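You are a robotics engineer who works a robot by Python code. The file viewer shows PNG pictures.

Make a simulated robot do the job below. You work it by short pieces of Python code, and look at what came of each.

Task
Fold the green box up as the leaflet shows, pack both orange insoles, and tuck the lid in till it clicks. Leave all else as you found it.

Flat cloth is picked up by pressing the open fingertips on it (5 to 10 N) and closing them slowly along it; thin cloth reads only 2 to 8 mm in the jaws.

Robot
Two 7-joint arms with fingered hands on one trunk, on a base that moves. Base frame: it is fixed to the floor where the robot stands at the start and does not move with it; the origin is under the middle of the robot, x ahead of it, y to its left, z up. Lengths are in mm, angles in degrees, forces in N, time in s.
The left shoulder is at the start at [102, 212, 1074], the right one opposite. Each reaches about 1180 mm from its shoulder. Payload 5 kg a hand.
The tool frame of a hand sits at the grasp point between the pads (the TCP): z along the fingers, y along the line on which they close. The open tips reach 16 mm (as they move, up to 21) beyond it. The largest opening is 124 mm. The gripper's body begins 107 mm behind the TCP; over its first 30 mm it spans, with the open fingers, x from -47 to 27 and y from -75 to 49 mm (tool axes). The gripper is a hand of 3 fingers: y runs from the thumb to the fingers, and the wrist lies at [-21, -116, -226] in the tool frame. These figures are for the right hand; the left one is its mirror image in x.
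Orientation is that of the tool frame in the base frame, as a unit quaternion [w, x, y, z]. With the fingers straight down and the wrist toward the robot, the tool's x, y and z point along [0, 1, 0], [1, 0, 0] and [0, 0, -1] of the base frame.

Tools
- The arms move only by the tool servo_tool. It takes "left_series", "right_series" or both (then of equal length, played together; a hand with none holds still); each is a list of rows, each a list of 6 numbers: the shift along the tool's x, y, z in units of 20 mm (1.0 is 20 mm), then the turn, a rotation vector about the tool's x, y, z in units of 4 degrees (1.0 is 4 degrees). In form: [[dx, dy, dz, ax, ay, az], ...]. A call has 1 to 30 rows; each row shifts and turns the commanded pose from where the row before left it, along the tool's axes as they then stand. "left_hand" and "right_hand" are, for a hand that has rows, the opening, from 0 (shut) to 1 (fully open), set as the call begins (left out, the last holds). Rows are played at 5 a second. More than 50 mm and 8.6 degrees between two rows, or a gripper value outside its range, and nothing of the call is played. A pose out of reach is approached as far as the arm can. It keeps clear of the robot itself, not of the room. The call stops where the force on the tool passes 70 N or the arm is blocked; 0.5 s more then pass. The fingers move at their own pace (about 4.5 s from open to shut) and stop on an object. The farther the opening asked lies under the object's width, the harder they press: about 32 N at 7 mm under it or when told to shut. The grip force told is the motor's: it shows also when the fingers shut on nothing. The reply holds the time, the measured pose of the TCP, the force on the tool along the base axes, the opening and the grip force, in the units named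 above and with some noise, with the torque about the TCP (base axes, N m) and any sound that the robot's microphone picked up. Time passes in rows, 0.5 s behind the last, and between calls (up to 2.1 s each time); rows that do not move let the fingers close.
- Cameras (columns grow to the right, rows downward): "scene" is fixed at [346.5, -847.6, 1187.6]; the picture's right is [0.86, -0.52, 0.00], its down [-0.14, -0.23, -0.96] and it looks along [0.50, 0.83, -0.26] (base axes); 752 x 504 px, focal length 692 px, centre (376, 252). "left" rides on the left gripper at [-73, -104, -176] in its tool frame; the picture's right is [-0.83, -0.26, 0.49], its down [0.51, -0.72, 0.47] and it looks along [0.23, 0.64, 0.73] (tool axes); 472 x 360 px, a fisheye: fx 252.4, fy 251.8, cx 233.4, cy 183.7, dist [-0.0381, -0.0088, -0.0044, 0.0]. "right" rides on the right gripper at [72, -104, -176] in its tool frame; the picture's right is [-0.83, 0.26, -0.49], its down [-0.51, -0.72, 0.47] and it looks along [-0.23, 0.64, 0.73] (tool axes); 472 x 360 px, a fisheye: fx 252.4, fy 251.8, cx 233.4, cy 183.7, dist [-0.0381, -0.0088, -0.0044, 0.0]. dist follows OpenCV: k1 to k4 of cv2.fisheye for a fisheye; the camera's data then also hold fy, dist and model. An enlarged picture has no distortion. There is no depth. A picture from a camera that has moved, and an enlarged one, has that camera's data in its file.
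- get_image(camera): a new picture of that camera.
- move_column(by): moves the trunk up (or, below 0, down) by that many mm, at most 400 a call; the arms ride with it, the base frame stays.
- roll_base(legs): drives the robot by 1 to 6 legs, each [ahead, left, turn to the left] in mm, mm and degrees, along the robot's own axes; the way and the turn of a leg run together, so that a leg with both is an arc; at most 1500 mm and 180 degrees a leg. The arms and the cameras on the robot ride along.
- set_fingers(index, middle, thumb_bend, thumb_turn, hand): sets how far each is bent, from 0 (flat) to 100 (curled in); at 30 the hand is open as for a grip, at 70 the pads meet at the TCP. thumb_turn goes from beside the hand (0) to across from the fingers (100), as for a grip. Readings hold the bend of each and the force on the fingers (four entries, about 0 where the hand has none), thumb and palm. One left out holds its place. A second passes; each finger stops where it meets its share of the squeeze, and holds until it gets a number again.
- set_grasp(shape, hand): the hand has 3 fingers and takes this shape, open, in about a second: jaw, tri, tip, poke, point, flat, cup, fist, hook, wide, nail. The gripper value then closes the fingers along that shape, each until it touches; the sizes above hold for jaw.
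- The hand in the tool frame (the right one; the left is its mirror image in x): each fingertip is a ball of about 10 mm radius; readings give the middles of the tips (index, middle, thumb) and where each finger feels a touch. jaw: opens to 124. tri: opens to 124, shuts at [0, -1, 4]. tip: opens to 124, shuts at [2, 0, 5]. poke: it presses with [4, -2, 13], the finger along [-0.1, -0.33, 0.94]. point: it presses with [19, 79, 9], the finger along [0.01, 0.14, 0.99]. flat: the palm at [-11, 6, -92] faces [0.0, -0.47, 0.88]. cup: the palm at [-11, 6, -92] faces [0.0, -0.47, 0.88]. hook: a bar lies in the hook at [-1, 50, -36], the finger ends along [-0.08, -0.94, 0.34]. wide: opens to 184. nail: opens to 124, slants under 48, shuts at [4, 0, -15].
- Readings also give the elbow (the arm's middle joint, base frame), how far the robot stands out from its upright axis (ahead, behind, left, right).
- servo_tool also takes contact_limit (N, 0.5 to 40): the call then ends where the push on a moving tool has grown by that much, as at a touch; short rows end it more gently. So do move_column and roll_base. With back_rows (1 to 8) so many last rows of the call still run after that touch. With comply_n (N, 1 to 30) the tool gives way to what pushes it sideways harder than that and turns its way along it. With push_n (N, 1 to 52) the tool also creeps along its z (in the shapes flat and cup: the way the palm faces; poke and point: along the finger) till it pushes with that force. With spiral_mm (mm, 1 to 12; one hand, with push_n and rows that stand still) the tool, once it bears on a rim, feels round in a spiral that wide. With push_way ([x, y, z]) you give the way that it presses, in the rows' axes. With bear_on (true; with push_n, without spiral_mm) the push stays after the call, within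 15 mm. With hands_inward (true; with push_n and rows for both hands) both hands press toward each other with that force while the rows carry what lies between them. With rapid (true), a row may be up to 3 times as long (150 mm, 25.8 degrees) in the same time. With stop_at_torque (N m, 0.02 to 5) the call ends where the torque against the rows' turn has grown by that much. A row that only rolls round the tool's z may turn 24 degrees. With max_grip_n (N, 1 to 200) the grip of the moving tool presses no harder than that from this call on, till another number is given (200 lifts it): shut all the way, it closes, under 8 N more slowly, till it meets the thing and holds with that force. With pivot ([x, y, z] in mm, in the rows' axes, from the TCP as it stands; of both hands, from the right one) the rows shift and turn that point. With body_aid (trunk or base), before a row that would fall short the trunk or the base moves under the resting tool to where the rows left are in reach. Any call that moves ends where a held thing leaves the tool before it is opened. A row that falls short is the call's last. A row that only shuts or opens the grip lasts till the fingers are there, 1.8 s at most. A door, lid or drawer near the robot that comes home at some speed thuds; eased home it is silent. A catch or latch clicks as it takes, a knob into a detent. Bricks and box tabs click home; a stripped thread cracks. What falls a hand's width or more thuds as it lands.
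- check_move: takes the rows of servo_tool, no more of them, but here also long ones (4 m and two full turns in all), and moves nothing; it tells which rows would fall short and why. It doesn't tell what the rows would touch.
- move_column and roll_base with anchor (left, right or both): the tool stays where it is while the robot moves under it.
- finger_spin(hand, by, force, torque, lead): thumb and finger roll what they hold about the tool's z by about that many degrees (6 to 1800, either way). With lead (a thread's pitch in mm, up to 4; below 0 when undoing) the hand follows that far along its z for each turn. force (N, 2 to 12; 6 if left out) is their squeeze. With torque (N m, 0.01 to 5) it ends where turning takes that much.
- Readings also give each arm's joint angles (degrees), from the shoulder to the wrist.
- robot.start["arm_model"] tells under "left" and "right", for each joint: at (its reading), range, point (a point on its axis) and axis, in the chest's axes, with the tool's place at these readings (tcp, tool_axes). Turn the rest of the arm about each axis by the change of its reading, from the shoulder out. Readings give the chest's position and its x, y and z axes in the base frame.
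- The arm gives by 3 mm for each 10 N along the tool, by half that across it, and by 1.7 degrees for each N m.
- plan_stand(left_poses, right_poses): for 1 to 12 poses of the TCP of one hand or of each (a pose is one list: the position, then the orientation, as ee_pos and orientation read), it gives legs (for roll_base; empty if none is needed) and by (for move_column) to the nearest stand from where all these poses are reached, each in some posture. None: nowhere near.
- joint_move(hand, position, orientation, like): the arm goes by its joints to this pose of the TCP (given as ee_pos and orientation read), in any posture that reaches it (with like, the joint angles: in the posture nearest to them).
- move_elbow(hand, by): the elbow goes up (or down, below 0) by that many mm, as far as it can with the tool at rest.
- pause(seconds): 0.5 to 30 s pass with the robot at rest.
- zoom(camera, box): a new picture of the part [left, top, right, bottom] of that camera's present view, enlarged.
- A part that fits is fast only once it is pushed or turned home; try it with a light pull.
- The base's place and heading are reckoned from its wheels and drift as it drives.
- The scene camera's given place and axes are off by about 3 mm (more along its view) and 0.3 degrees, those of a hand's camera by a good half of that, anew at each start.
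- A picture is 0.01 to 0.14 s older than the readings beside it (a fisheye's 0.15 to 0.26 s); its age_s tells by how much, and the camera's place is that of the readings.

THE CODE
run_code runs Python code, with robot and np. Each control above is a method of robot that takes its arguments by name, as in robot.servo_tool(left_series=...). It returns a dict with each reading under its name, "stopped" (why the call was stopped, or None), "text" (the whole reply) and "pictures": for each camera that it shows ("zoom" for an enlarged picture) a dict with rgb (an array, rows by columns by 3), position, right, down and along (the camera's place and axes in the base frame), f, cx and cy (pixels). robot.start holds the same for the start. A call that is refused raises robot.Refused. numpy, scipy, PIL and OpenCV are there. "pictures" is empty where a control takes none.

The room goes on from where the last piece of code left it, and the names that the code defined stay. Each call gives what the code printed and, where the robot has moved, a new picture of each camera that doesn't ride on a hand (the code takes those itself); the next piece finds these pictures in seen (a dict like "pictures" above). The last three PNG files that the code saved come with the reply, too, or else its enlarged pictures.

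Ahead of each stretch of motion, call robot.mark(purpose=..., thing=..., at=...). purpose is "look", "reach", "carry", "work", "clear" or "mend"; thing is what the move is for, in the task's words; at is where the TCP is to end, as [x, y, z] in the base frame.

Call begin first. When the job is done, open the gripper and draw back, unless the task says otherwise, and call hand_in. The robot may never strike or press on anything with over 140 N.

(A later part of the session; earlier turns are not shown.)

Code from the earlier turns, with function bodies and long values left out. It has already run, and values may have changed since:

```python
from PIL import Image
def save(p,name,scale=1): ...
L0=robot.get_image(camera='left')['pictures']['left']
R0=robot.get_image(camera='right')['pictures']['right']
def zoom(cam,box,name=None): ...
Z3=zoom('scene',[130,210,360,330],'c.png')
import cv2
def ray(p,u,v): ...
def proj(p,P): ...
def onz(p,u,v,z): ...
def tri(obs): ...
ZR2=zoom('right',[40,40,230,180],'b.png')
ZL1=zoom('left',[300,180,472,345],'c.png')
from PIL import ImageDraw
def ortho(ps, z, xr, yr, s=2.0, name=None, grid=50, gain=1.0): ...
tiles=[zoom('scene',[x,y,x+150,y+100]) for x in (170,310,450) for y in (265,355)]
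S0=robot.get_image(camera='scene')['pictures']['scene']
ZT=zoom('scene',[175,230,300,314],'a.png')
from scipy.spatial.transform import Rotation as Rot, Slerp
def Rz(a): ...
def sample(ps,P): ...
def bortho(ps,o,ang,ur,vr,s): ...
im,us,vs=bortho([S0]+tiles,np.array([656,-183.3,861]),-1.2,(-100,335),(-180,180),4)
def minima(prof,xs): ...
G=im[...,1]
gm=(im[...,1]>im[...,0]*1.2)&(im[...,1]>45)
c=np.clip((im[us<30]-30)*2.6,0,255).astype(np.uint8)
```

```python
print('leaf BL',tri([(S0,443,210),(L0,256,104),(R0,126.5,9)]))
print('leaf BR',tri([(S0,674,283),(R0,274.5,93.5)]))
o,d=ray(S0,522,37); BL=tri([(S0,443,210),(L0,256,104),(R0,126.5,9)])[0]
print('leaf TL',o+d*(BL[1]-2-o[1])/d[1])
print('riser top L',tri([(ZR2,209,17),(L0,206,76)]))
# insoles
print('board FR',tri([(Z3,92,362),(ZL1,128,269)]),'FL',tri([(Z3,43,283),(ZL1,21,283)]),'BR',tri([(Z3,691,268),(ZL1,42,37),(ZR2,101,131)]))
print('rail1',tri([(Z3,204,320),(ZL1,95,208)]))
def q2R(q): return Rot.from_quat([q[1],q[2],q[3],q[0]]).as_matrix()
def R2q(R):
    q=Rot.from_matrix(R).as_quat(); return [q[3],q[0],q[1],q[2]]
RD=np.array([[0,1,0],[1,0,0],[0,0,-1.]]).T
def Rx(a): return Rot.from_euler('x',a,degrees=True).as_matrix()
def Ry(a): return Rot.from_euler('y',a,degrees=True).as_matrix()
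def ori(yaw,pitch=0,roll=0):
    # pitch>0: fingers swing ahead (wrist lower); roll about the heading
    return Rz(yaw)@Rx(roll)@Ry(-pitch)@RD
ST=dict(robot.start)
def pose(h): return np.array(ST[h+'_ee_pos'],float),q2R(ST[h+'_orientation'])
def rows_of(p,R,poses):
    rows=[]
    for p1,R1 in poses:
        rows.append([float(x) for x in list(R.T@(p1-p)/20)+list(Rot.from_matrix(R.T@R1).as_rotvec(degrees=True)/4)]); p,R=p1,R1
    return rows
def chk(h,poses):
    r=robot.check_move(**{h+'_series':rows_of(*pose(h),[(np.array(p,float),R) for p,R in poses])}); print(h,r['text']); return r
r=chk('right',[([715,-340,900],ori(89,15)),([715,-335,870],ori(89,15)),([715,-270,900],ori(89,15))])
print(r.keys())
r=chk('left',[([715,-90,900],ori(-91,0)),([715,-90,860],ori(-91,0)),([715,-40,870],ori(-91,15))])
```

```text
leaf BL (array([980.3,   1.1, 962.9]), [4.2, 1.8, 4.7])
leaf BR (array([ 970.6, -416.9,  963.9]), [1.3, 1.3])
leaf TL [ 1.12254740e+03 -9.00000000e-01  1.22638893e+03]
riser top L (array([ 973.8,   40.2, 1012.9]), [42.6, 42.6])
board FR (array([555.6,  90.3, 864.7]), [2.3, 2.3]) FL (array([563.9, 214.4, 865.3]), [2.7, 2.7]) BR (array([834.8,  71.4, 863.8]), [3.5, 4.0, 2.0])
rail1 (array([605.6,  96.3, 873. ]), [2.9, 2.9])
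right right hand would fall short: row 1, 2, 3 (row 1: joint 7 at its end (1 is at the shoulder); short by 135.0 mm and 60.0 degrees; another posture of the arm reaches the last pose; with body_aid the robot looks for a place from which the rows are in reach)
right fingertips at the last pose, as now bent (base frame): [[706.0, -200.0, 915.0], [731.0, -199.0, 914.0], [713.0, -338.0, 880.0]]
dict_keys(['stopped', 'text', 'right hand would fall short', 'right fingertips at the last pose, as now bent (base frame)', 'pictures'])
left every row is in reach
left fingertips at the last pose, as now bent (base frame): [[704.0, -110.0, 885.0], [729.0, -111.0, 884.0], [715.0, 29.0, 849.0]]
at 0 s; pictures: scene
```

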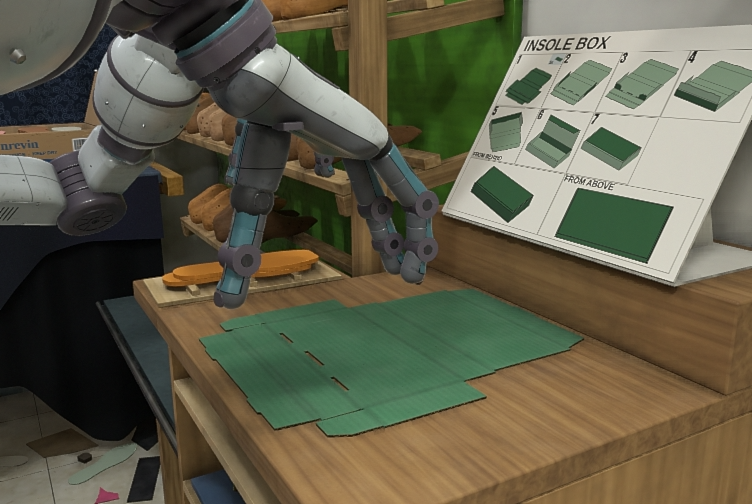

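```python
from scipy.optimize import least_squares
AM=robot.start['arm_model']
def fk(h,q,chest=None,dz=0,dxy=(0,0)):
    m=AM[h]; R=np.eye(3); t=np.zeros(3); pts=[]
    for i in range(7):
        a=np.array(m['axis'][i]); a=a/np.linalg.norm(a); c=np.array(m['point'][i])
        pts.append(R@c+t)
        Ri=Rot.from_rotvec(a*np.radians(q[i]-m['at'][i])).as_matrix()
        t=R@(c-Ri@c)+t; R=R@Ri
    p=R@np.array(m['tcp'])+t; Rt=R@np.array(m['tool_axes']).T
    C=np.array(ST['chest axes']).T; c0=np.array(ST['chest position'])+[dxy[0],dxy[1],dz]
    return C@p+c0,C@Rt,np.array(pts)@C.T+c0
for h in('left','right'):
    p,R,pts=fk(h,ST[h+'_joint angles']); print(p.round(1),pts.round(0).tolist())
def ik(h,p,R,q0,dz=0,dxy=(0,0),w=0.02):
    rg=np.array(AM[h]['range']); mid=rg.mean(1); half=(rg[:,1]-rg[:,0])/2
    def f(q):
        p1,R1,_=fk(h,q,dz=dz,dxy=dxy)
        return np.r_[p1-p,Rot.from_matrix(R1@R.T).as_rotvec(degrees=True)*3,3*((q-mid)/half)**3]
    s=least_squares(f,np.clip(q0,rg[:,0]+.1,rg[:,1]-.1),bounds=(rg[:,0],rg[:,1]),max_nfev=60)
    return s.x.round(0),round(float(np.linalg.norm(s.fun[:6])),1),fk(h,s.x,dz=dz,dxy=dxy)[2][3].round(0)
tests={'right':[([715,-335,870],89,15),([715,-335,870],89,40),([715,-270,860],89,0),([600,-260,870],0,15),([600,-260,870],0,40),([670,-260,890],0,0),([670,-260,890],0,-20),([880,-290,870],89,20),([780,-260,1030],0,0),([750,-260,1000],0,60)],
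'left':[([715,-90,860],-91,0),([715,-40,870],-91,15),([715,-40,870],-91,40),([600,-110,870],0,15),([670,-110,890],0,0),([670,-110,890],0,-20),([690,150,880],-86,0),([780,-110,1030],0,0)]}
for dz in(0,150,280):
    print('dz',dz)
    for h in tests:
        for p,y,pt in tests[h]:
            print(h,p,y,pt,*ik(h,np.array(p,float),ori(y,pt),np.array([70,50,-30,110,60,-80,40.]),dz=dz))
```

```text
[ 741.9   79.3 1035.4] [[102.0, 127.0, 1075.0], [102.0, 211.0, 1075.0], [222.0, 281.0, 1038.0], [521.0, 421.0, 974.0], [579.0, 323.0, 1066.0], [627.0, 100.0, 1261.0], [660.0, 100.0, 1217.0]]
[ 571.7 -393.4 1031.3] [[102.0, -128.0, 1075.0], [102.0, -212.0, 1075.0], [92.0, -352.0, 1107.0], [103.0, -676.0, 1196.0], [230.0, -610.0, 1225.0], [456.0, -415.0, 1257.0], [489.0, -415.0, 1213.0]]
dz 0
right [715, -335, 870] 89 15 [ 92.  62. -43.  91. 122. -83. -65.] 0.0 [ 319. -623.  955.]
right [715, -335, 870] 89 40 [ 71.  50. -14.  84. 129. -89. -69.] 0.0 [ 309. -573.  836.]
right [715, -270, 860] 89 0 [107.  60. -62.  98. 111. -79. -53.] 0.0 [ 361. -609. 1000.]
right [600, -260, 870] 0 15 [ 91.  76. -53. 144.  43. -76.  67.] 12.4 [ 230. -670. 1008.]
right [600, -260, 870] 0 40 [ 31.  28.  13. 144.  31. -60.  13.] 50.3 [  96. -447.  656.]
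right [670, -260, 890] 0 0 [114.  68. -70. 129.  60. -81.  61.] 0.0 [ 310. -643. 1041.]
right [670, -260, 890] 0 -20 [125.  62. -79. 117.  80. -89.  54.] 0.0 [ 358. -618. 1074.]
right [880, -290, 870] 89 20 [106.  41. -49.  58. 118. -90. -74.] 0.0 [ 464. -505.  959.]
right [780, -260, 1030] 0 0 [129.  57. -70. 109.  69. -87.  49.] 0.0 [ 392. -594. 1098.]
right [750, -260, 1000] 0 60 [ 56.  46. -14. 137.  -6. -55.  51.] 0.0 [ 245. -550.  766.]
left [715, -90, 860] -91 0 [113.  27. -70.  97.  94. -71. -26.] 0.0 [531. 402. 978.]
left [715, -40, 870] -91 15 [101.  35. -56. 101. 100. -67. -35.] 0.0 [480. 458. 912.]
left [715, -40, 870] -91 40 [ 79.  28. -32. 100. 106. -66. -49.] 0.0 [412. 418. 773.]
left [600, -110, 870] 0 15 [ 137.   18. -101.  131.   44. -100.  113.] 0.1 [ 562.  325. 1148.]
left [670, -110, 890] 0 0 [134.  22. -92. 117.  60. -91.  96.] 0.0 [ 556.  354. 1134.]
left [670, -110, 890] 0 -20 [135.  21. -91. 105.  81. -88.  84.] 0.0 [ 558.  347. 1137.]
left [690, 150, 880] -86 0 [109.  53. -63. 107. 105. -75. -35.] 0.0 [404. 575. 995.]
left [780, -110, 1030] 0 0 [140.  19. -84.  97.  67. -91.  77.] 0.0 [ 553.  334. 1182.]
dz 150
right [715, -335, 870] 89 15 [ 78.  58. -39.  87. 116. -79. -75.] 0.0 [ 302. -605. 1035.]
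right [715, -335, 870] 89 40 [ 65.  46. -17.  76. 125. -89. -83.] 0.0 [ 290. -551.  942.]
right [715, -270, 860] 89 0 [ 93.  58. -60.  96. 104. -72. -60.] 0.0 [ 346. -599. 1081.]
right [600, -260, 870] 0 15 [ 60.  71. -46. 141.  14. -69.  71.] 0.1 [ 195. -657. 1070.]
right [600, -260, 870] 0 40 [ 16.  37.  -5. 141. -14. -46.  47.] 0.1 [  -2. -499.  855.]
right [670, -260, 890] 0 0 [ 95.  67. -69. 128.  43. -72.  64.] 0.0 [ 294. -640. 1122.]
right [670, -260, 890] 0 -20 [109.  62. -80. 116.  67. -79.  55.] 0.0 [ 349. -617. 1154.]
right [880, -290, 870] 89 20 [ 96.  37. -45.  52. 113. -87. -85.] 0.0 [ 455. -480. 1041.]
right [780, -260, 1030] 0 0 [115.  59. -71. 113.  58. -77.  53.] 0.0 [ 372. -606. 1179.]
right [750, -260, 1000] 0 60 [ 38.  37. -11. 130. -24. -38.  55.] 0.0 [ 148. -492.  838.]
left [715, -90, 860] -91 0 [101.  27. -71.  95.  86. -65. -32.] 0.0 [ 504.  399. 1042.]
left [715, -40, 870] -91 15 [ 89.  33. -57.  97.  94. -62. -45.] 0.0 [441. 449. 983.]
left [715, -40, 870] -91 40 [ 69.  25. -32.  93. 105. -66. -65.] 0.0 [361. 398. 867.]
left [600, -110, 870] 0 15 [ 111.   19. -100.  127.   19. -103.  105.] 0.1 [ 546.  337. 1096.]
left [670, -110, 890] 0 0 [119.  21. -96. 115.  43. -89.  97.] 0.0 [ 556.  352. 1161.]
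left [670, -110, 890] 0 -20 [122.  21. -95. 105.  67. -84.  86.] 0.0 [ 561.  345. 1184.]
left [690, 150, 880] -86 0 [ 95.  52. -63. 105.  96. -67. -42.] 0.0 [ 382.  570. 1073.]
left [780, -110, 1030] 0 0 [129.  20. -89. 102.  56. -86.  82.] 0.0 [ 563.  342. 1241.]
dz 280
right [715, -335, 870] 89 15 [ 70.  51. -37.  79. 110. -77. -84.] 0.0 [ 298. -572. 1105.]
right [715, -335, 870] 89 40 [ 64.  41. -20.  63. 122. -91. -97.] 0.0 [ 298. -517. 1040.]
right [715, -270, 860] 89 0 [ 81.  52. -56.  89.  98. -68. -68.] 0.0 [ 337. -573. 1143.]
right [600, -260, 870] 0 15 [ 34.  56. -29. 131.   1. -60.  60.] 0.0 [ 120. -598. 1069.]
right [600, -260, 870] 0 40 [ 20.  51. -27. 127. -45. -44.  85.] 0.0 [  41. -573. 1044.]
right [670, -260, 890] 0 0 [ 74.  62. -60. 121.  29. -66.  62.] 0.0 [ 270. -618. 1162.]
right [670, -260, 890] 0 -20 [ 94.  59. -76. 111.  55. -73.  55.] 0.0 [ 340. -602. 1210.]
right [880, -290, 870] 89 20 [ 91.  30. -41.  37. 106. -87. -98.] 0.0 [ 466. -427. 1129.]
right [780, -260, 1030] 0 0 [ 93.  57. -60. 112.  45. -73.  52.] 0.1 [ 354. -594. 1210.]
right [750, -260, 1000] 0 60 [ 30.  28. -10. 119. -45. -23.  68.] 0.0 [  88. -431.  928.]
left [715, -90, 860] -91 0 [ 90.  24. -70.  87.  80. -61. -40.] 0.0 [ 471.  378. 1098.]
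left [715, -40, 870] -91 15 [ 79.  30. -55.  89.  91. -60. -56.] 0.0 [ 407.  422. 1050.]
left [715, -40, 870] -91 40 [ 63.  21. -32.  81. 105. -67. -79.] 0.0 [333. 367. 964.]
left [600, -110, 870] 0 15 [ 44.   6. -49. 118. -29. -83.  46.] 0.0 [186. 237. 883.]
left [670, -110, 890] 0 0 [100.  21. -91. 109.  26. -88.  90.] 0.0 [ 510.  351. 1145.]
left [670, -110, 890] 0 -20 [108.  20. -94.  99.  54. -81.  84.] 0.0 [ 540.  338. 1207.]
left [690, 150, 880] -86 0 [ 84.  48. -61.  99.  90. -62. -50.] 0.0 [ 362.  548. 1134.]
left [780, -110, 1030] 0 0 [116.  20. -89. 100.  43. -83.  83.] 0.0 [ 556.  341. 1271.]
at 0 s; pictures: none, as the robot has not moved
```

```python
P={h:[list(map(float,p))+[float(x) for x in R2q(ori(y,pt))] for p,y,pt in tests[h]] for h in tests}
r=robot.plan_stand(left_poses=P['left'],right_poses=P['right']); print(r['text'])
```

```text
legs: [[75.0, -75.0, 0.0]]
by: 200.0
at 0 s; pictures: scene
```

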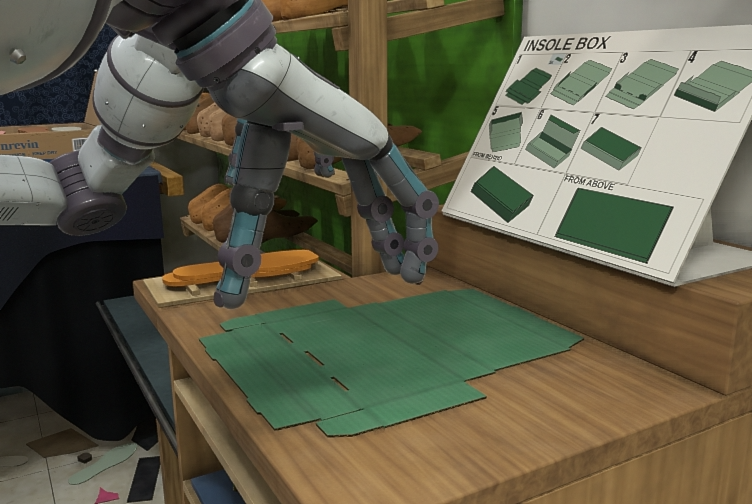

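```python
def PS(l,r):
    f=lambda T:[list(map(float,p))+[float(x) for x in R2q(ori(y,pt))] for p,y,pt in T]
    kw={}
    if l: kw['left_poses']=f(l)
    if r: kw['right_poses']=f(r)
    return robot.plan_stand(**kw)['text'].replace('\n',' ')
for h in tests:
    for t in tests[h]: print(h,t,PS([t] if h=='left' else None,[t] if h=='right' else None))
print(PS(tests['left'],[t for t in tests['right'] if t[0][0]!=880]))
```

```text
right ([715, -335, 870], 89, 15) legs: [] by: 0.0
right ([715, -335, 870], 89, 40) legs: [] by: 0.0
right ([715, -270, 860], 89, 0) legs: [] by: 0.0
right ([600, -260, 870], 0, 15) legs: [] by: 100.0
right ([600, -260, 870], 0, 40) legs: [[-75.0, 0.0, 0.0]] by: 0.0
right ([670, -260, 890], 0, 0) legs: [] by: 0.0
right ([670, -260, 890], 0, -20) legs: [] by: 0.0
right ([880, -290, 870], 89, 20) legs: [[150.0, 0.0, 0.0]] by: 0.0
right ([780, -260, 1030], 0, 0) legs: [] by: 0.0
right ([750, -260, 1000], 0, 60) legs: [] by: 0.0
left ([715, -90, 860], -91, 0) legs: [] by: 0.0
left ([715, -40, 870], -91, 15) legs: [] by: 0.0
left ([715, -40, 870], -91, 40) legs: [] by: 0.0
left ([600, -110, 870], 0, 15) legs: [] by: 0.0
left ([670, -110, 890], 0, 0) legs: [] by: 0.0
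left ([670, -110, 890], 0, -20) legs: [] by: 0.0
left ([690, 150, 880], -86, 0) legs: [] by: 0.0
left ([780, -110, 1030], 0, 0) legs: [] by: 0.0
legs: [[-75.0, -75.0, 0.0]] by: 0.0
at 0 s; pictures: scene
```

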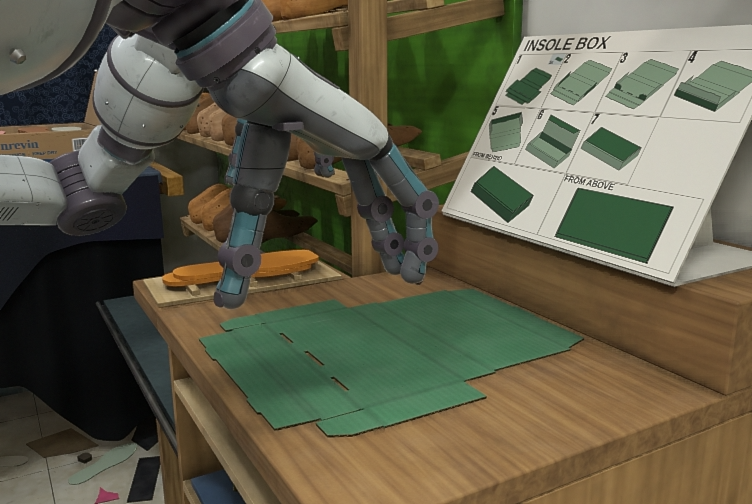

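```python
qa=ik('right',*pose('right'),np.array(ST['right_joint angles']),dz=100)[0]
qb=ik('right',np.array([715,-345,935.]),ori(89,15),np.array([70,50,-30,110,60,-80,40.]),dz=100)[0]
print(qa,qb)
for t in np.linspace(0,1,11):
    p,R,pts=fk('right',qa+(qb-qa)*t,dz=100); print(p.round(0),pts[5].round(0))
```

```text
[  50.  110.  -11.  135. -103.   52. -128.] [ 88.  62. -42.  90. 121. -82. -68.]
[ 575. -396. 1032.] [ 459. -417. 1257.]
[ 597. -319. 1069.] [ 479. -449. 1253.]
[ 642. -288. 1154.] [ 499. -478. 1245.]
[ 701. -326. 1242.] [ 520. -504. 1233.]
[ 764. -417. 1286.] [ 544. -525. 1218.]
[ 817. -522. 1259.] [ 570. -540. 1201.]
[ 848. -592. 1170.] [ 598. -549. 1183.]
[ 853. -597. 1053.] [ 629. -551. 1165.]
[ 828. -536.  956.] [ 662. -546. 1149.]
[ 778. -438.  914.] [ 697. -534. 1135.]
[ 716. -345.  937.] [ 732. -516. 1124.]
at 0 s; pictures: none, as the robot has not moved
```

```python
def upd(r,show=True,hands=('left','right')):
    for k,v in r.items():
        if k not in('pictures','text'): ST[k]=v
    if show:
        skip=('joint angles','elbow','trunk travel','robot x','stands out','chest','shape','orientation')
        for l in r['text'].split('\n'):
            k=l.split(':')[0]
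            if any(s in k for s in skip): continue
            if (k.startswith('left_') and 'left' not in hands) or (k.startswith('right_') and 'right' not in hands): continue
            print(l)
    return r
robot.mark(purpose='reach',thing='green box, right side wall',at=[715,-345,950])
r=robot.move_column(by=100,anchor='both'); upd(r,False); print(r['text'])
r=upd(robot.set_grasp(shape='nail',hand='right'),hands=['right'])
ZN=zoom('scene',[170,130,470,330],'a.png')
```

```text
time: 2.1
left_ee_pos: [742.7, 78.0, 1034.9]
left_orientation: [-0.001, 0.707, 0.707, 0.0]
left_ft_force: [0.2, 0.3, -0.2]
left_wrist_torque: [-0.01, 0.02, 0.0]
left_gripper_width: 123.5
left_grasp_force: 0.1
left_shape: jaw
left_bend: [30.0, 30.0, 30.0, 97.0]
left_finger forces: [0.0, 0.0, 0.0, 0.0, 0.0, 0.0]
left_fingertips: [[-9.7, 71.6, 4.0], [15.1, 72.6, 4.3], [0.2, -72.1, 1.5]]
left_joint angles: [98.1, 31.7, -47.7, 114.1, 44.5, -107.1, 55.6]
left_elbow: [480.3, 440.6, 1021.7]
right_ee_pos: [572.8, -394.1, 1030.0]
right_orientation: [0.0, 0.707, 0.707, 0.0]
right_ft_force: [0.0, 0.5, -0.2]
right_wrist_torque: [0.01, 0.02, 0.02]
right_gripper_width: 123.6
right_grasp_force: 0.0
right_shape: jaw
right_bend: [30.0, 30.0, 30.0, 97.0]
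right_finger forces: [0.0, 0.0, 0.0, 0.0, 0.0, 0.0]
right_fingertips: [[8.8, 70.7, 3.3], [-15.9, 71.6, 5.4], [-0.5, -72.3, 1.9]]
right_joint angles: [44.5, 98.7, -3.6, 133.3, -104.3, 64.1, -131.8]
right_elbow: [103.4, -685.4, 1243.8]
trunk travel left (down, up): [-363.0, 201.0]
robot x, y, heading: [-0.3, -2.7, 0.1]
stands out: [838.0, 282.0, 533.0, 773.0]
chest position: [67.7, -0.3, 1177.2]
chest axes: [[0.8478, 0.0, -0.5303], [0.0, 1.0, 0.0], [0.5303, 0.0, 0.8478]]
time: 3.0
right_ee_pos: [572.6, -394.2, 1030.5]
right_ft_force: [-0.1, 0.1, 0.1]
right_wrist_torque: [0.0, -0.01, 0.0]
right_gripper_width: 116.2
right_grasp_force: 0.0
right_bend: [31.0, 92.0, 30.0, 97.0]
right_finger forces: [0.0, 0.0, 0.1, 0.1, 0.0, 0.0]
right_fingertips: [[1.2, 70.4, 3.5], [-12.5, -4.4, -55.2], [-0.5, -72.3, 1.9]]
at 3 s; pictures: scene, a.png
```

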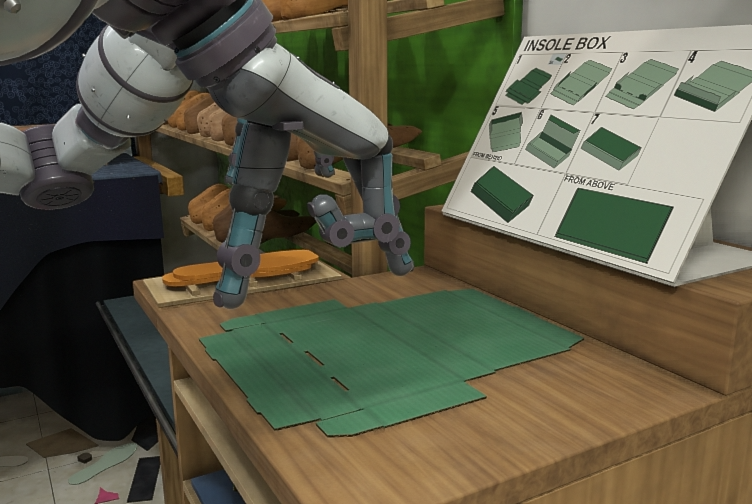

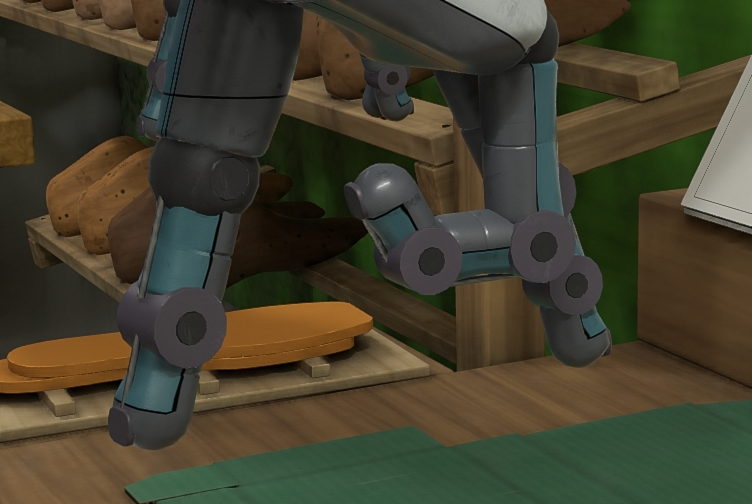

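```python
def tips(h):
    p,R=pose(h); return np.array(ST[h+'_fingertips'])@R.T+p
def overlay(p,name,pts=(),hands=('left','right'),gain=1.5,scale=1,lines=()):
    I=Image.fromarray(np.clip(p['rgb']*gain,0,255).astype(np.uint8))
    if scale!=1: I=I.resize((int(I.width*scale),int(I.height*scale)),Image.LANCZOS)
    d=ImageDraw.Draw(I)
    for h in hands:
        for T in tips(h):
            dep=(T-p['position'])@p['along']
            if dep<20: continue
            u,v=proj(p,T)*scale; rr=10*p['f']/dep*scale
            d.ellipse([u-rr,v-rr,u+rr,v+rr],outline='yellow')
    for T in pts:
        u,v=proj(p,np.array(T,float))*scale; d.line([(u-4,v),(u+4,v)],fill='red'); d.line([(u,v-4),(u,v+4)],fill='red')
    for L in lines:
        d.line([tuple(x) for x in proj(p,np.array(L,float))*scale],fill='magenta')
    I.save(name)
ZC0=zoom('scene',[200,180,430,320]); TC0=tips('right'); overlay(ZC0,'a.png',scale=1.5)
r=robot.joint_move(hand='right',position=[715,-345,950],orientation=[float(x) for x in R2q(ori(88.7,10))],like=[88,62,-42,90,118,-80,-66]); upd(r,False); print(r['text'])
robot.mark(purpose='reach',thing='green box, floor (to hold it down)',at=[715,-195,862])
r=upd(robot.set_grasp(shape='nail',hand='left'),hands=['left'])
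```

```text
time: 13.6
left_ee_pos: [742.6, 80.5, 1035.3]
left_orientation: [0.0, 0.707, 0.707, 0.001]
left_ft_force: [0.6, -0.3, -0.4]
left_wrist_torque: [-0.01, 0.0, -0.02]
left_gripper_width: 123.5
left_grasp_force: 0.1
left_shape: jaw
left_bend: [30.0, 30.0, 30.0, 97.0]
left_finger forces: [0.1, 0.1, 0.1, 0.1, 0.0, 0.0]
left_fingertips: [[-9.7, 71.6, 4.0], [15.1, 72.6, 4.3], [0.2, -72.1, 1.5]]
left_joint angles: [97.9, 31.8, -47.8, 114.1, 44.3, -106.9, 55.7]
left_elbow: [479.6, 441.1, 1019.9]
right_ee_pos: [714.1, -345.4, 950.3]
right_orientation: [0.001, 0.01, 0.996, 0.085]
right_ft_force: [-0.1, 0.0, -0.8]
right_wrist_torque: [0.0, 0.04, 0.0]
right_gripper_width: 116.2
right_grasp_force: 0.0
right_shape: nail
right_bend: [31.0, 93.0, 30.0, 97.0]
right_finger forces: [0.1, 0.1, 0.0, 0.1, 0.0, 0.1]
right_fingertips: [[1.2, 70.4, 3.5], [-13.6, -3.7, -55.9], [-0.5, -72.3, 1.9]]
right_joint angles: [86.8, 58.8, -41.2, 88.7, 114.4, -86.9, -63.8]
right_elbow: [318.1, -613.5, 1035.4]
trunk travel left (down, up): [-363.0, 201.0]
robot x, y, heading: [-0.3, -2.7, 0.1]
stands out: [838.0, 281.0, 533.0, 698.0]
chest position: [68.0, -1.5, 1178.8]
chest axes: [[0.8491, 0.0, -0.5282], [0.0, 1.0, 0.0], [0.5282, 0.0, 0.8491]]
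time: 14.5
left_ee_pos: [742.5, 80.5, 1035.3]
left_ft_force: [-0.1, -0.1, 0.5]
left_wrist_torque: [0.01, -0.01, 0.0]
left_gripper_width: 119.0
left_grasp_force: 0.0
left_bend: [32.0, 92.0, 30.0, 97.0]
left_finger forces: [0.1, 0.0, 0.0, 0.0, 0.1, 0.0]
left_fingertips: [[-1.1, 66.9, 4.1], [12.4, -3.8, -53.5], [0.2, -72.1, 1.5]]
at 14 s; pictures: scene, a.png
```

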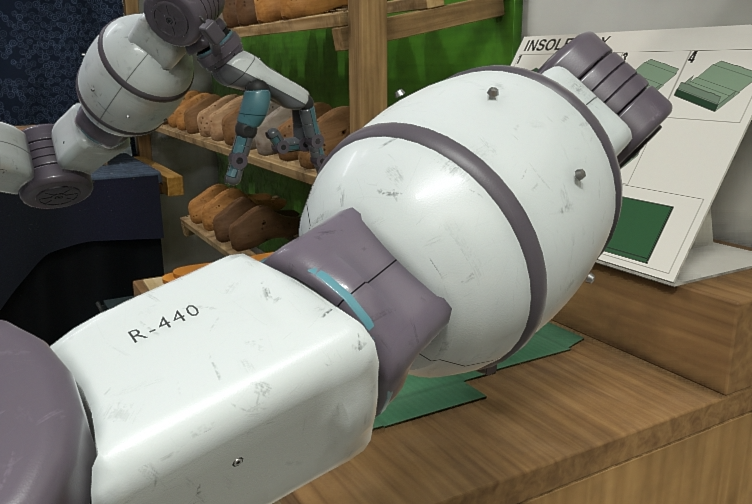

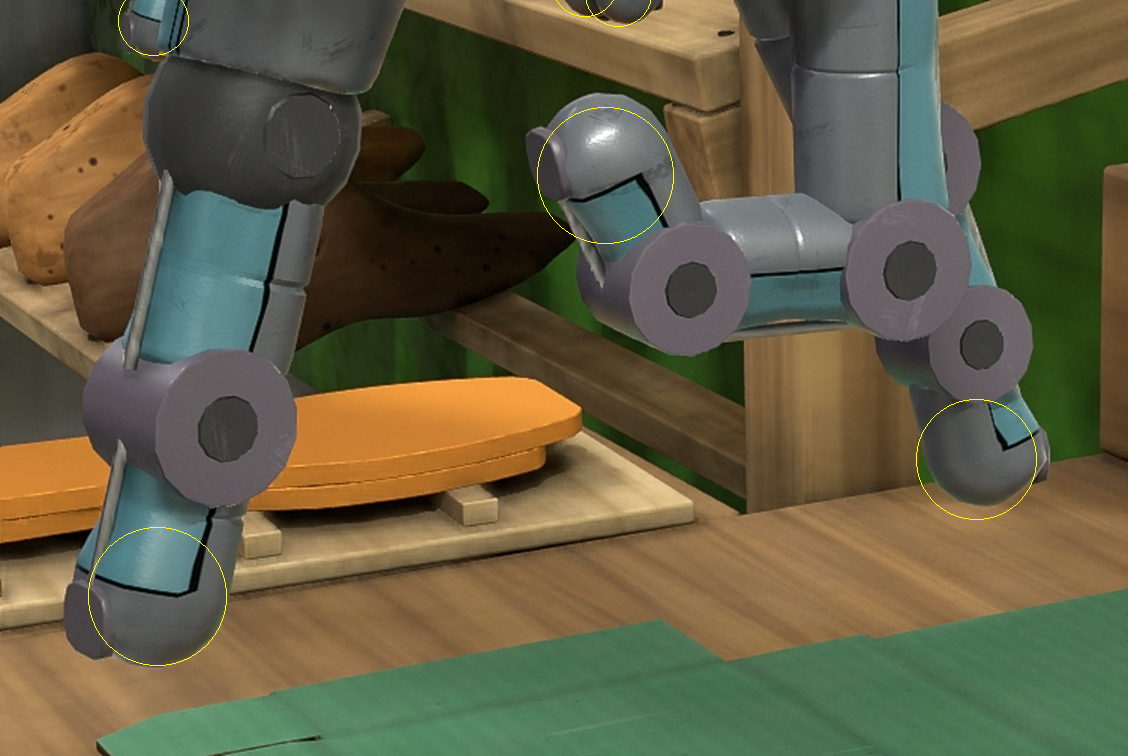

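```python
from scipy.interpolate import PchipInterpolator
def path(p0,R0_,wps,n=None,step=30,astep=6.5,ease=True):
    P=np.array([p0]+[np.array(w[0],float) for w in wps]); Rs=Rot.from_matrix([R0_]+[w[1] for w in wps])
    seg=[max(np.linalg.norm(P[i+1]-P[i])/step,np.degrees((Rs[i].inv()*Rs[i+1]).magnitude())/astep,1e-3) for i in range(len(wps))]
    s=np.r_[0,np.cumsum(seg)]
    if n is None: n=max(1,int(np.ceil(s[-1]))+(1 if ease else 0))
    w=np.ones(n)
    if ease and n>2: w[0]=w[-1]=0.5
    t=np.minimum(np.cumsum(w)/w.sum()*s[-1],s[-1])
    pp=PchipInterpolator(s,P)(t); RR=Slerp(s,Rs)(t).as_matrix()
    return list(zip(pp,RR))
def play(left=None,right=None,show=True,**kw):
    S={h:v for h,v in(('left',left),('right',right)) if v is not None}
    args={h+'_series':rows_of(*pose(h),v) for h,v in S.items()}
    r=robot.servo_tool(**args,**kw); upd(r,show)
    for h,v in S.items():
        p,R=pose(h); print(h,'err',(p-v[-1][0]).round(1),np.round(Rot.from_matrix(R@v[-1][1].T).as_rotvec(degrees=True),1))
    return r
def plan(left=None,right=None,n=None,step=30,astep=6.5,ease=True,hold=0):
    S={h:v for h,v in(('left',left),('right',right)) if v is not None}
    m=max(len(path(*pose(h),v,None,step,astep,ease)) for h,v in S.items())
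    n=max(n or 0,m)
    out={h:path(*pose(h),v,n,step,astep,ease) for h,v in S.items()}
    return {h:v+[v[-1]]*hold for h,v in out.items()}
def go(left=None,right=None,n=None,step=30,astep=6.5,ease=True,hold=0,check=True,**kw):
    S=plan(left,right,n,step,astep,ease,hold)
    if check:
        t=robot.check_move(**{h+'_series':rows_of(*pose(h),v) for h,v in S.items()})['text']
        if 'short' in t: raise RuntimeError(t)
    return play(**S,**kw)
BO=np.array([651.8,-183.8,858.]); BA=-1.3
def B(u,v,w): return BO+Rz(BA)@np.array([u,v,w],float)
def toB(P): return (np.asarray(P,float)-BO)@Rz(BA)
def O(yaw,pitch=0,roll=0): return ori(yaw+BA,pitch,roll)
robot.mark(purpose='reach',thing='green box: floor (left hand) and right side wall (right hand)',at=[float(x) for x in B(63,70,32)])
r=go(left=[(B(63,70,32),O(-90))],right=[(B(63,-150,32),O(90,10))],n=17,left_hand=0.5,right_hand=0.33)
def cams():
    return robot.get_image(camera='left')['pictures']['left'],robot.get_image(camera='right')['pictures']['right']
L,R_=cams(); overlay(L,'a.png',scale=2,gain=1.2); overlay(R_,'b.png',scale=2,gain=1.2)
```

```text
time: 18.4
left_ee_pos: [714.7, -116.5, 890.0]
left_ft_force: [0.3, -0.4, 0.4]
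left_wrist_torque: [0.01, 0.01, 0.02]
left_gripper_width: 61.9
left_grasp_force: 0.1
left_bend: [53.0, 93.0, 45.0, 100.0]
left_finger forces: [0.0, 0.0, 0.0, 0.1, 0.1, 0.1]
left_fingertips: [[-1.3, 40.7, -3.1], [13.3, -3.7, -57.2], [-0.3, -41.4, -5.3]]
right_ee_pos: [712.8, -335.8, 889.5]
right_ft_force: [-0.9, -0.1, -0.3]
right_wrist_torque: [-0.02, 0.0, -0.02]
right_gripper_width: 41.1
right_grasp_force: 0.1
right_bend: [67.0, 93.0, 49.0, 100.0]
right_finger forces: [0.1, 0.0, 0.1, 0.0, 0.0, 0.0]
right_fingertips: [[3.9, 31.5, -14.5], [-13.4, -3.5, -56.7], [2.7, -32.3, -15.7]]
left joints allow a turn about the tool's z of: [150.0, -190.0]
right joints allow a turn about the tool's z of: [220.0, -120.0]
left err [-1.7 -1.3  0. ] [ 0.   0.1 -0.2]
right err [ 1.4 -0.6 -0.5] [-0. -0.  0.]
at 18 s; pictures: scene, a.png, b.png
```

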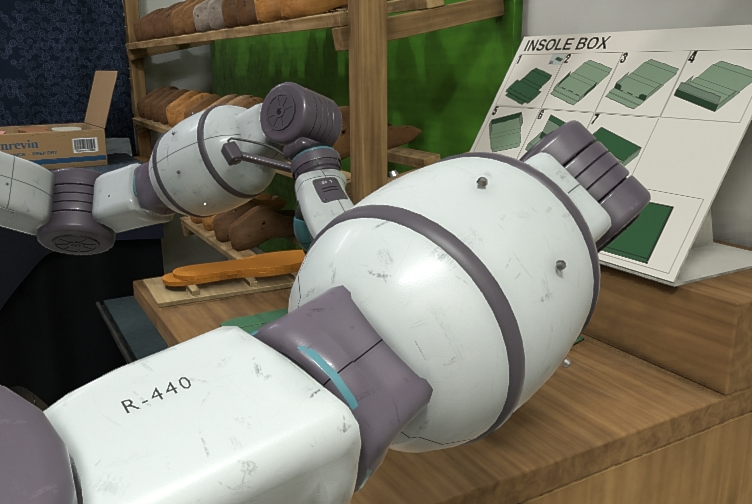

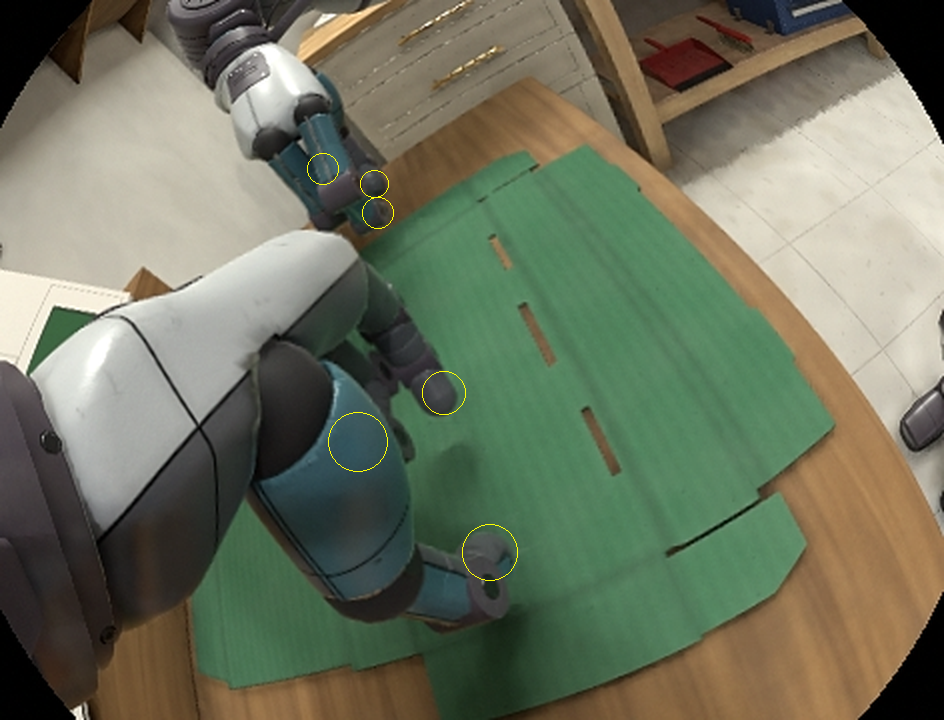

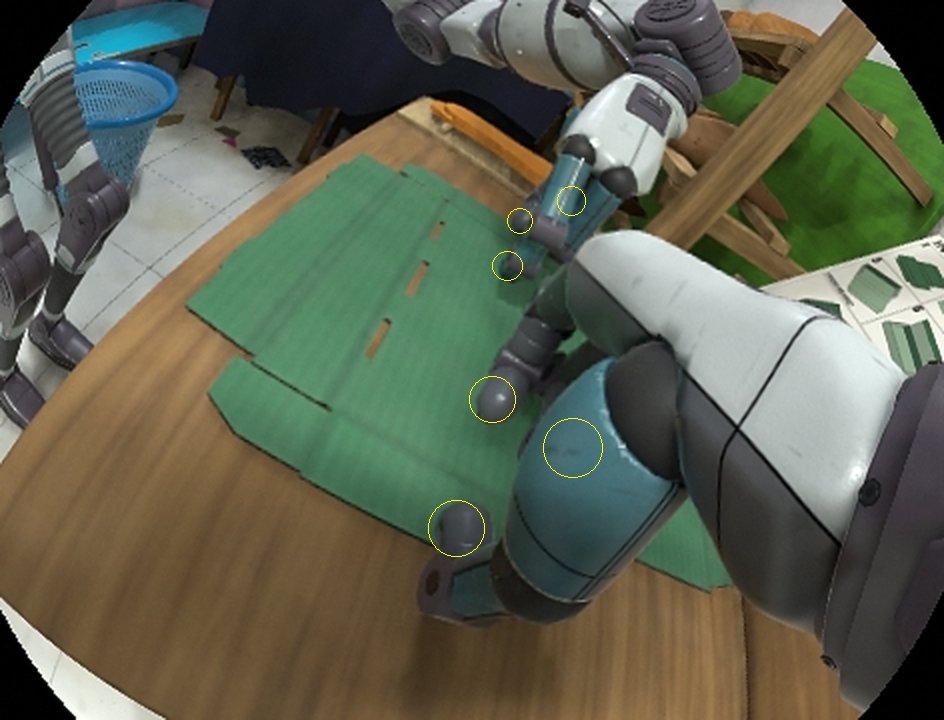

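```python
def sheet(ims,name,cols=2):
    ims=[Image.open(i).copy() if isinstance(i,str) else i for i in ims]
    w=max(i.width for i in ims); h=max(i.height for i in ims); rows=(len(ims)+cols-1)//cols
    S=Image.new('RGB',(w*cols,h*rows))
    for k,i in enumerate(ims): S.paste(i,((k%cols)*w,(k//cols)*h))
    S.save(name)
def zat(cam,P,half=40):
    p=robot.get_image(camera=cam)['pictures'][cam]; u,v=proj(p,np.array(P,float)); H,W=p['rgb'].shape[:2]
    hv=half if cam!='scene' else half*2/3
    return zoom(cam,[max(0,u-half),max(0,v-hv),min(W,u+half),min(H,v+hv)])
import os; os.makedirs('/tmp/w',exist_ok=True)
def ov(p,**kw):
    overlay(p,'/tmp/w/t.bmp',**kw); return Image.open('/tmp/w/t.bmp').copy()
za=zat('right',tips('right')[2]+[0,-10,0],45); zb=zat('left',tips('right')[2],35); zc=zat('left',tips('left')[2],45); zd=zat('right',tips('left')[0],35)
sheet([ov(z,gain=2) for z in(za,zb,zc,zd)],'a.png')
print(tips('right'),tips('left'))
def outline():
    half=[(-87,0),(-87,54.5),(-90,56),(-90,89),(-87,90.5),(-87,125.5),(-48.3,128),(-40.5,128),(-40.5,132.5),(0,132.5),(2.8,135),(-50,135),(-50,161),(-29,170.5),(2.8,170.5),(2.8,172),(123.5,172),(123.5,131.2),(168,131.2),(168,126.7),(284.7,126.7),(284.7,122),(325.2,110.5),(325.2,22),(328.2,20),(328.2,0)]
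    return [B(u,v,3) for u,v in half]+[B(u,-v,3) for u,v in half[::-1]]
z1=zat('right',B(0,-120,3),85); z2=zat('left',B(0,110,3),95); z3=zat('left',B(-10,-120,3),55); z4=zat('right',B(-10,110,3),55)
sheet([ov(z,lines=[outline()],scale=1.5) for z in(z1,z2,z3,z4)],'b.png')
```

```text
[[ 709.52924597 -307.21177675  909.24147055]
 [ 725.89908903 -349.37016236  944.73553711]
 [ 709.33697363 -370.26475547  899.36195105]] [[ 712.34862073 -157.15253207  893.10365138]
 [ 728.20604297 -113.14847856  947.17319396]
 [ 715.48691722  -75.10632992  895.29951308]]
at 18 s; pictures: a.png, b.png
```

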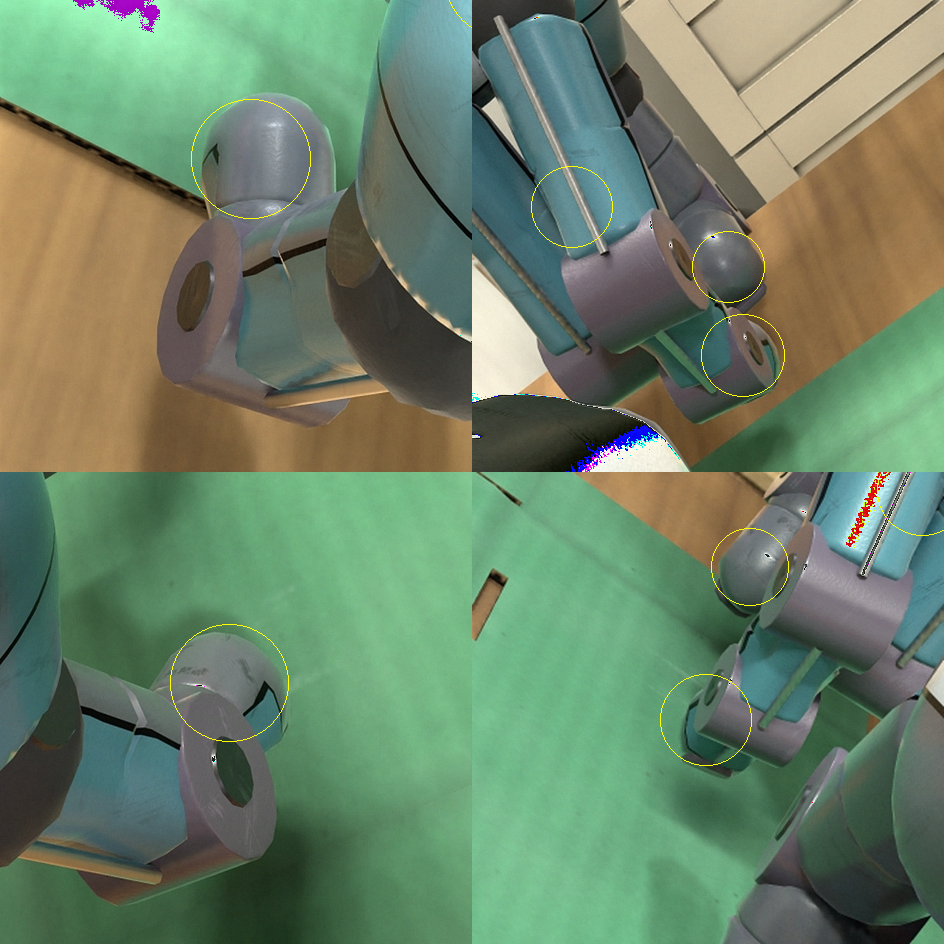

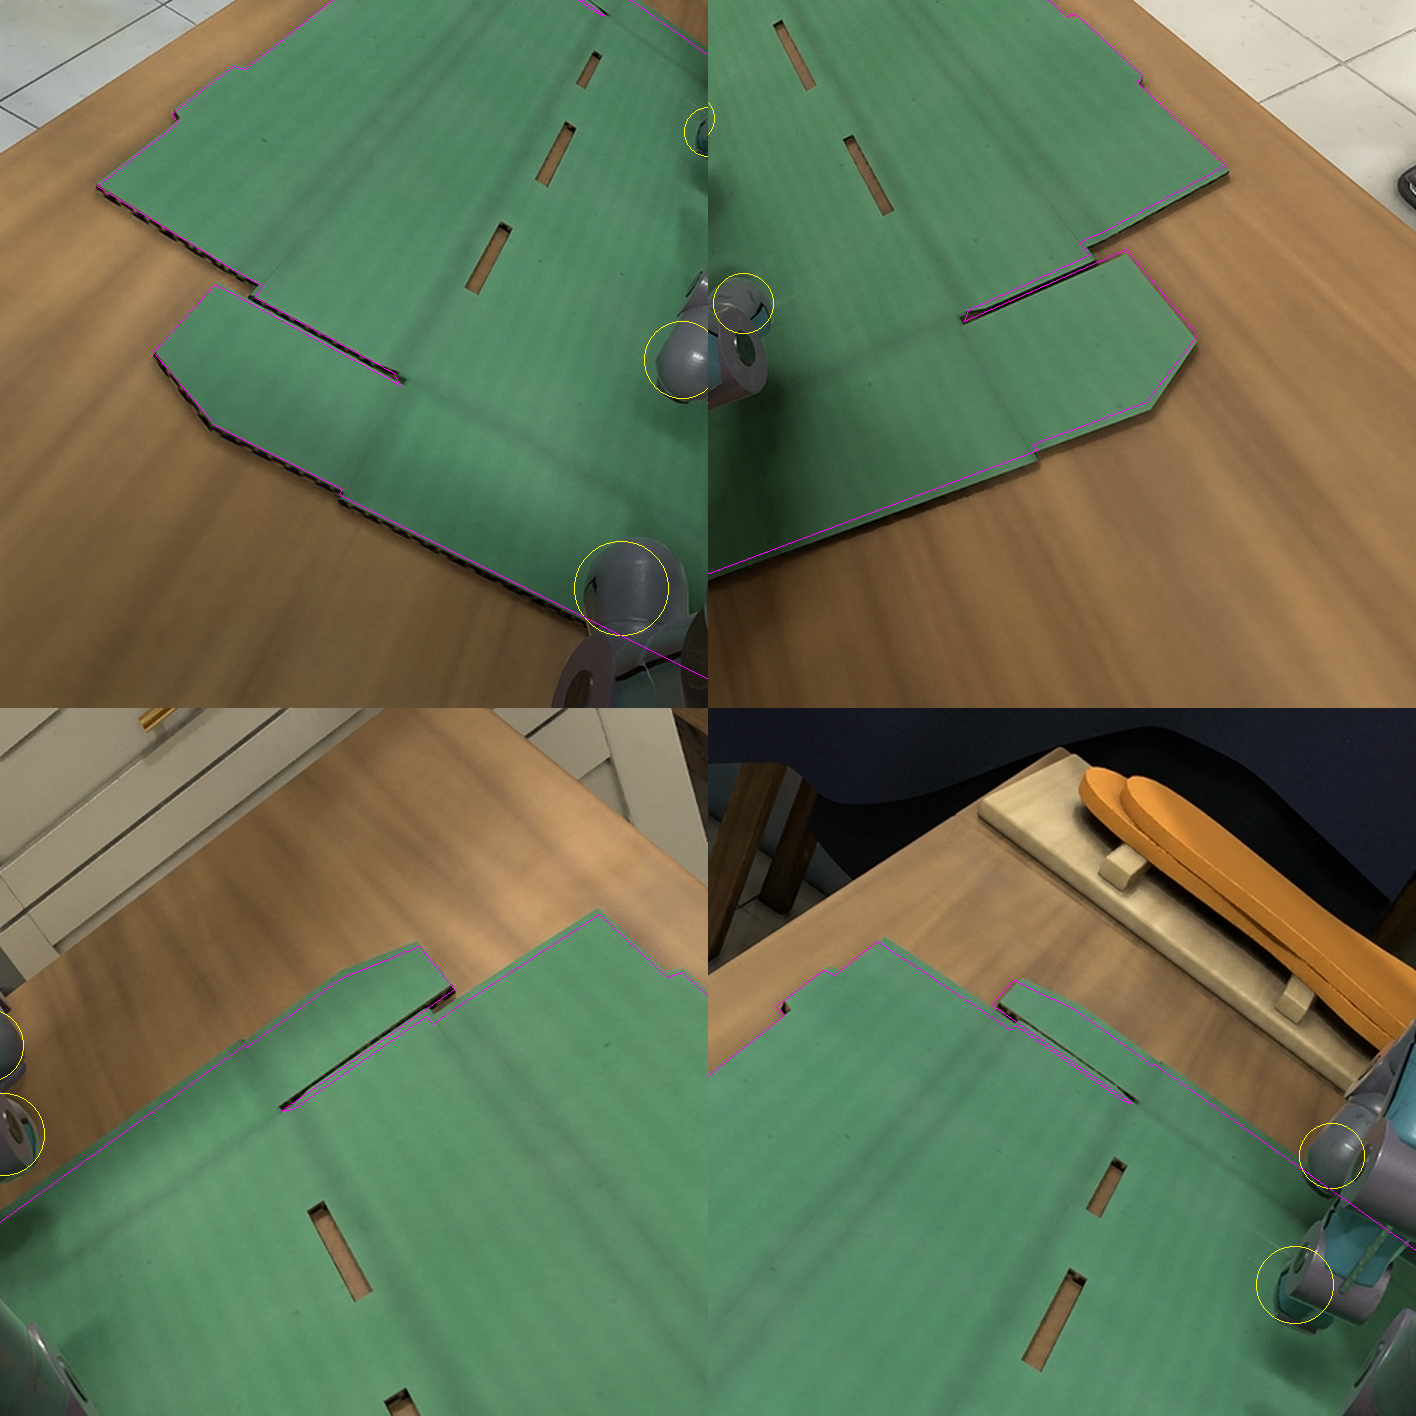

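```python
def overlay(p,name,pts=(),hands=('left','right'),gain=1.5,scale=1,lines=()):
    I=Image.fromarray(np.clip(p['rgb'].astype(float)*gain,0,255).astype(np.uint8))
    if scale!=1: I=I.resize((int(I.width*scale),int(I.height*scale)),Image.LANCZOS)
    d=ImageDraw.Draw(I)
    for h in hands:
        for T in tips(h):
            dep=(T-p['position'])@p['along']
            if dep<20: continue
            u,v=proj(p,T)*scale; rr=10*p['f']/dep*scale
            d.ellipse([u-rr,v-rr,u+rr,v+rr],outline='yellow')
    for T in pts:
        u,v=proj(p,np.array(T,float))*scale; d.line([(u-4,v),(u+4,v)],fill='red'); d.line([(u,v-4),(u,v+4)],fill='red')
    for L in lines:
        d.line([tuple(x) for x in proj(p,np.array(L,float))*scale],fill='magenta')
    I.save(name)
k=1.5
for nm,ob in dict(midL=[(z1,570/k,123/k),(z2,180/k,212/k)],midR=[(z1,541/k,185/k),(z2,141/k,137/k)],
   cornerR=[(z1,96/k,185/k),(z3,598/k,(909-708)/k)],cornerL=[(z2,(1229-708)/k,171/k),(z4,(884-708)/k,(938-708)/k)],
   earR=[(z1,153/k,353/k),(z3,416/k,(942-708)/k)],earL=[(z2,(1198-708)/k,342/k),(z4,(1021-708)/k,(979-708)/k)]).items():
    X,e=tri(ob); print(nm,X,toB(X).round(1),e)
def toT(h,P):
    p,R=pose(h); return (np.asarray(P)-p)@R
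def ontoolx(h,pic,u,v,x):
    o,d=ray(pic,u,v); p,R=pose(h); o=(o-p)@R; d=d@R
    return (o+d*(x-o[0])/d[0]).round(1)
for x in(10,12,14): print(ontoolx('right',za,196,296,x),ontoolx('left',zc,232,300,-x))
print(ontoolx('right',za,265,155,0),ontoolx('right',za,265,155,2.7),ontoolx('left',zc,225,220,0))
# thumb size from the first pictures
for u,v,y in((435,184,-405.5),(345,400,-394),(262,463,-394),(258,372,-394)):
    o,d=ray(ZT,u,v); print((o+d*(y-o[1])/d[1]).round(1))
```

```text
midL [ 666.  -105.4  830.3] [ 12.4  78.7 -27.7] [2.3, 2.3]
midR [ 665.8 -151.8  822.8] [ 13.3  32.3 -35.2] [3.2, 3.2]
cornerR [ 561.8 -308.1  862.1] [ -87.2 -126.3    4.1] [0.1, 0.1]
cornerL [568.6 -54.5 862.1] [-86.1 127.4   4.1] [0.0, 0.0]
earR [ 598.3 -344.4  862.2] [ -49.8 -161.8    4.2] [0.1, 0.1]
earL [606.9 -20.3 862.2] [-48.6 162.4   4.2] [0.2, 0.2]
[ 10.  -59.3 -27.7] [-10.  -63.9 -36.9]
[ 12.  -60.7 -32.5] [-12.  -65.2 -41.5]
[ 14.  -62.2 -37.4] [-14.  -66.6 -46. ]
[  0.  -30.  -14.6] [  2.7 -32.8 -20.7] [  0.  -43.3  -7.6]
[ 508.9 -405.5 1055. ]
[ 500.6 -394.  1026.8]
[ 490.1 -394.  1020.8]
[ 490.3 -394.  1032.1]
at 18 s; pictures: none, as the robot has not moved
```

```python
BO=np.array([652.2,-183.5,859.2]); BA=-1.5
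def at_tip(h,i,P,R):  # TCP pose that puts the middle of tip i at P
    return (np.array(P,float)-R@np.array(ST[h+'_fingertips'][i]),R)
def still(h,n): return [[0.0]*6]*n
def down_way(h): return [float(x) for x in pose(h)[1].T@np.array([0,0,-1.])]
def fl(P): return [round(float(x),1) for x in P]
def tb():
    for h in('left','right'): print(h,'tips(box)',toB(tips(h)).round(1).tolist())
pl=at_tip('left',0,B(63,30,17),O(-90,1.5)); pr=at_tip('right',2,B(63,-185,15),O(90,9))
robot.mark(purpose='reach',thing='green box: floor (left hand) and right side wall (right hand)',at=fl(pl[0]))
go(left=[pl],right=[pr],n=4,show=False)
robot.mark(purpose='work',thing='green box, hold its floor down',at=fl(pl[0]-[0,0,3]))
r=upd(robot.servo_tool(left_series=still('left',6),push_n=14,bear_on=True),hands=['left'])
pr=at_tip('right',2,B(63,-185,8),O(90,9))
robot.mark(purpose='reach',thing='green box, right side wall',at=fl(pr[0]))
go(right=[pr],n=5,ease=False,contact_limit=2)
tb()
```

```text
left err [ 2.2 -0.4  0.7] [ 0.1 -0.1  0. ]
right err [-0.   1.4  0.3] [0.5 0.3 0.3]
time: 21.0
left_ee_pos: [720.3, -114.3, 870.8]
left_ft_force: [-0.4, 1.8, 12.8]
left_mean force: [-0.2, 1.71, 11.49]
left_still pressing with: 14
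left_wrist_torque: [0.54, -0.02, 0.03]
left_gripper_width: 61.9
left_grasp_force: 0.0
left_bend: [53.0, 93.0, 46.0, 100.0]
left_finger forces: [0.0, 0.0, 0.0, 0.1, 13.5, 0.1]
left_fingertips: [[-1.3, 40.7, -3.1], [13.3, -3.7, -57.2], [-0.6, -41.1, -4.9]]
left_touch: [-, -, [3.9, -40.4, 8.0]]
left joints allow a turn about the tool's z of: [150.0, -190.0]
time: 22.9
left_ee_pos: [720.4, -115.7, 870.8]
left_ft_force: [0.9, 0.0, 13.6]
left_still pressing with: 14
left_wrist_torque: [0.58, -0.07, -0.02]
left_gripper_width: 61.9
left_grasp_force: 0.1
left_bend: [53.0, 93.0, 45.0, 100.0]
left_finger forces: [0.1, 0.1, 0.1, 0.1, 13.5, 0.0]
left_fingertips: [[-1.3, 40.7, -3.1], [13.3, -3.7, -57.2], [0.4, -41.9, -5.0]]
left_touch: [-, -, [5.0, -41.4, 8.5]]
right_ee_pos: [713.6, -337.9, 859.5]
right_ft_force: [0.4, 1.1, 2.2]
right_wrist_torque: [-0.05, 0.02, 0.0]
right_gripper_width: 40.7
right_grasp_force: 0.1
right_bend: [67.0, 93.0, 50.0, 100.0]
right_finger forces: [0.0, 0.1, 0.1, 0.0, 1.8, 0.1]
right_fingertips: [[3.9, 31.5, -14.5], [-13.4, -3.5, -56.7], [3.2, -30.9, -17.2]]
right_touch: [-, -, [2.4, -32.9, -6.6]]
right joints allow a turn about the tool's z of: [210.0, -120.0]
stopped in row 5 (right hand): the force on the tool changed by as much as was asked; the commanded pose now lies on the row's line, as far along as the tool got
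right err [-0.3 -2.1  2.8] [-0.2 -0.1 -0.3]
left tips(box) [[65.0, 28.9, 15.1], [79.4, 73.8, 68.8], [66.8, 111.5, 16.2]]
right tips(box) [[61.7, -123.8, 19.5], [78.7, -165.0, 55.8], [62.0, -185.9, 12.5]]
at 23 s; pictures: scene
```

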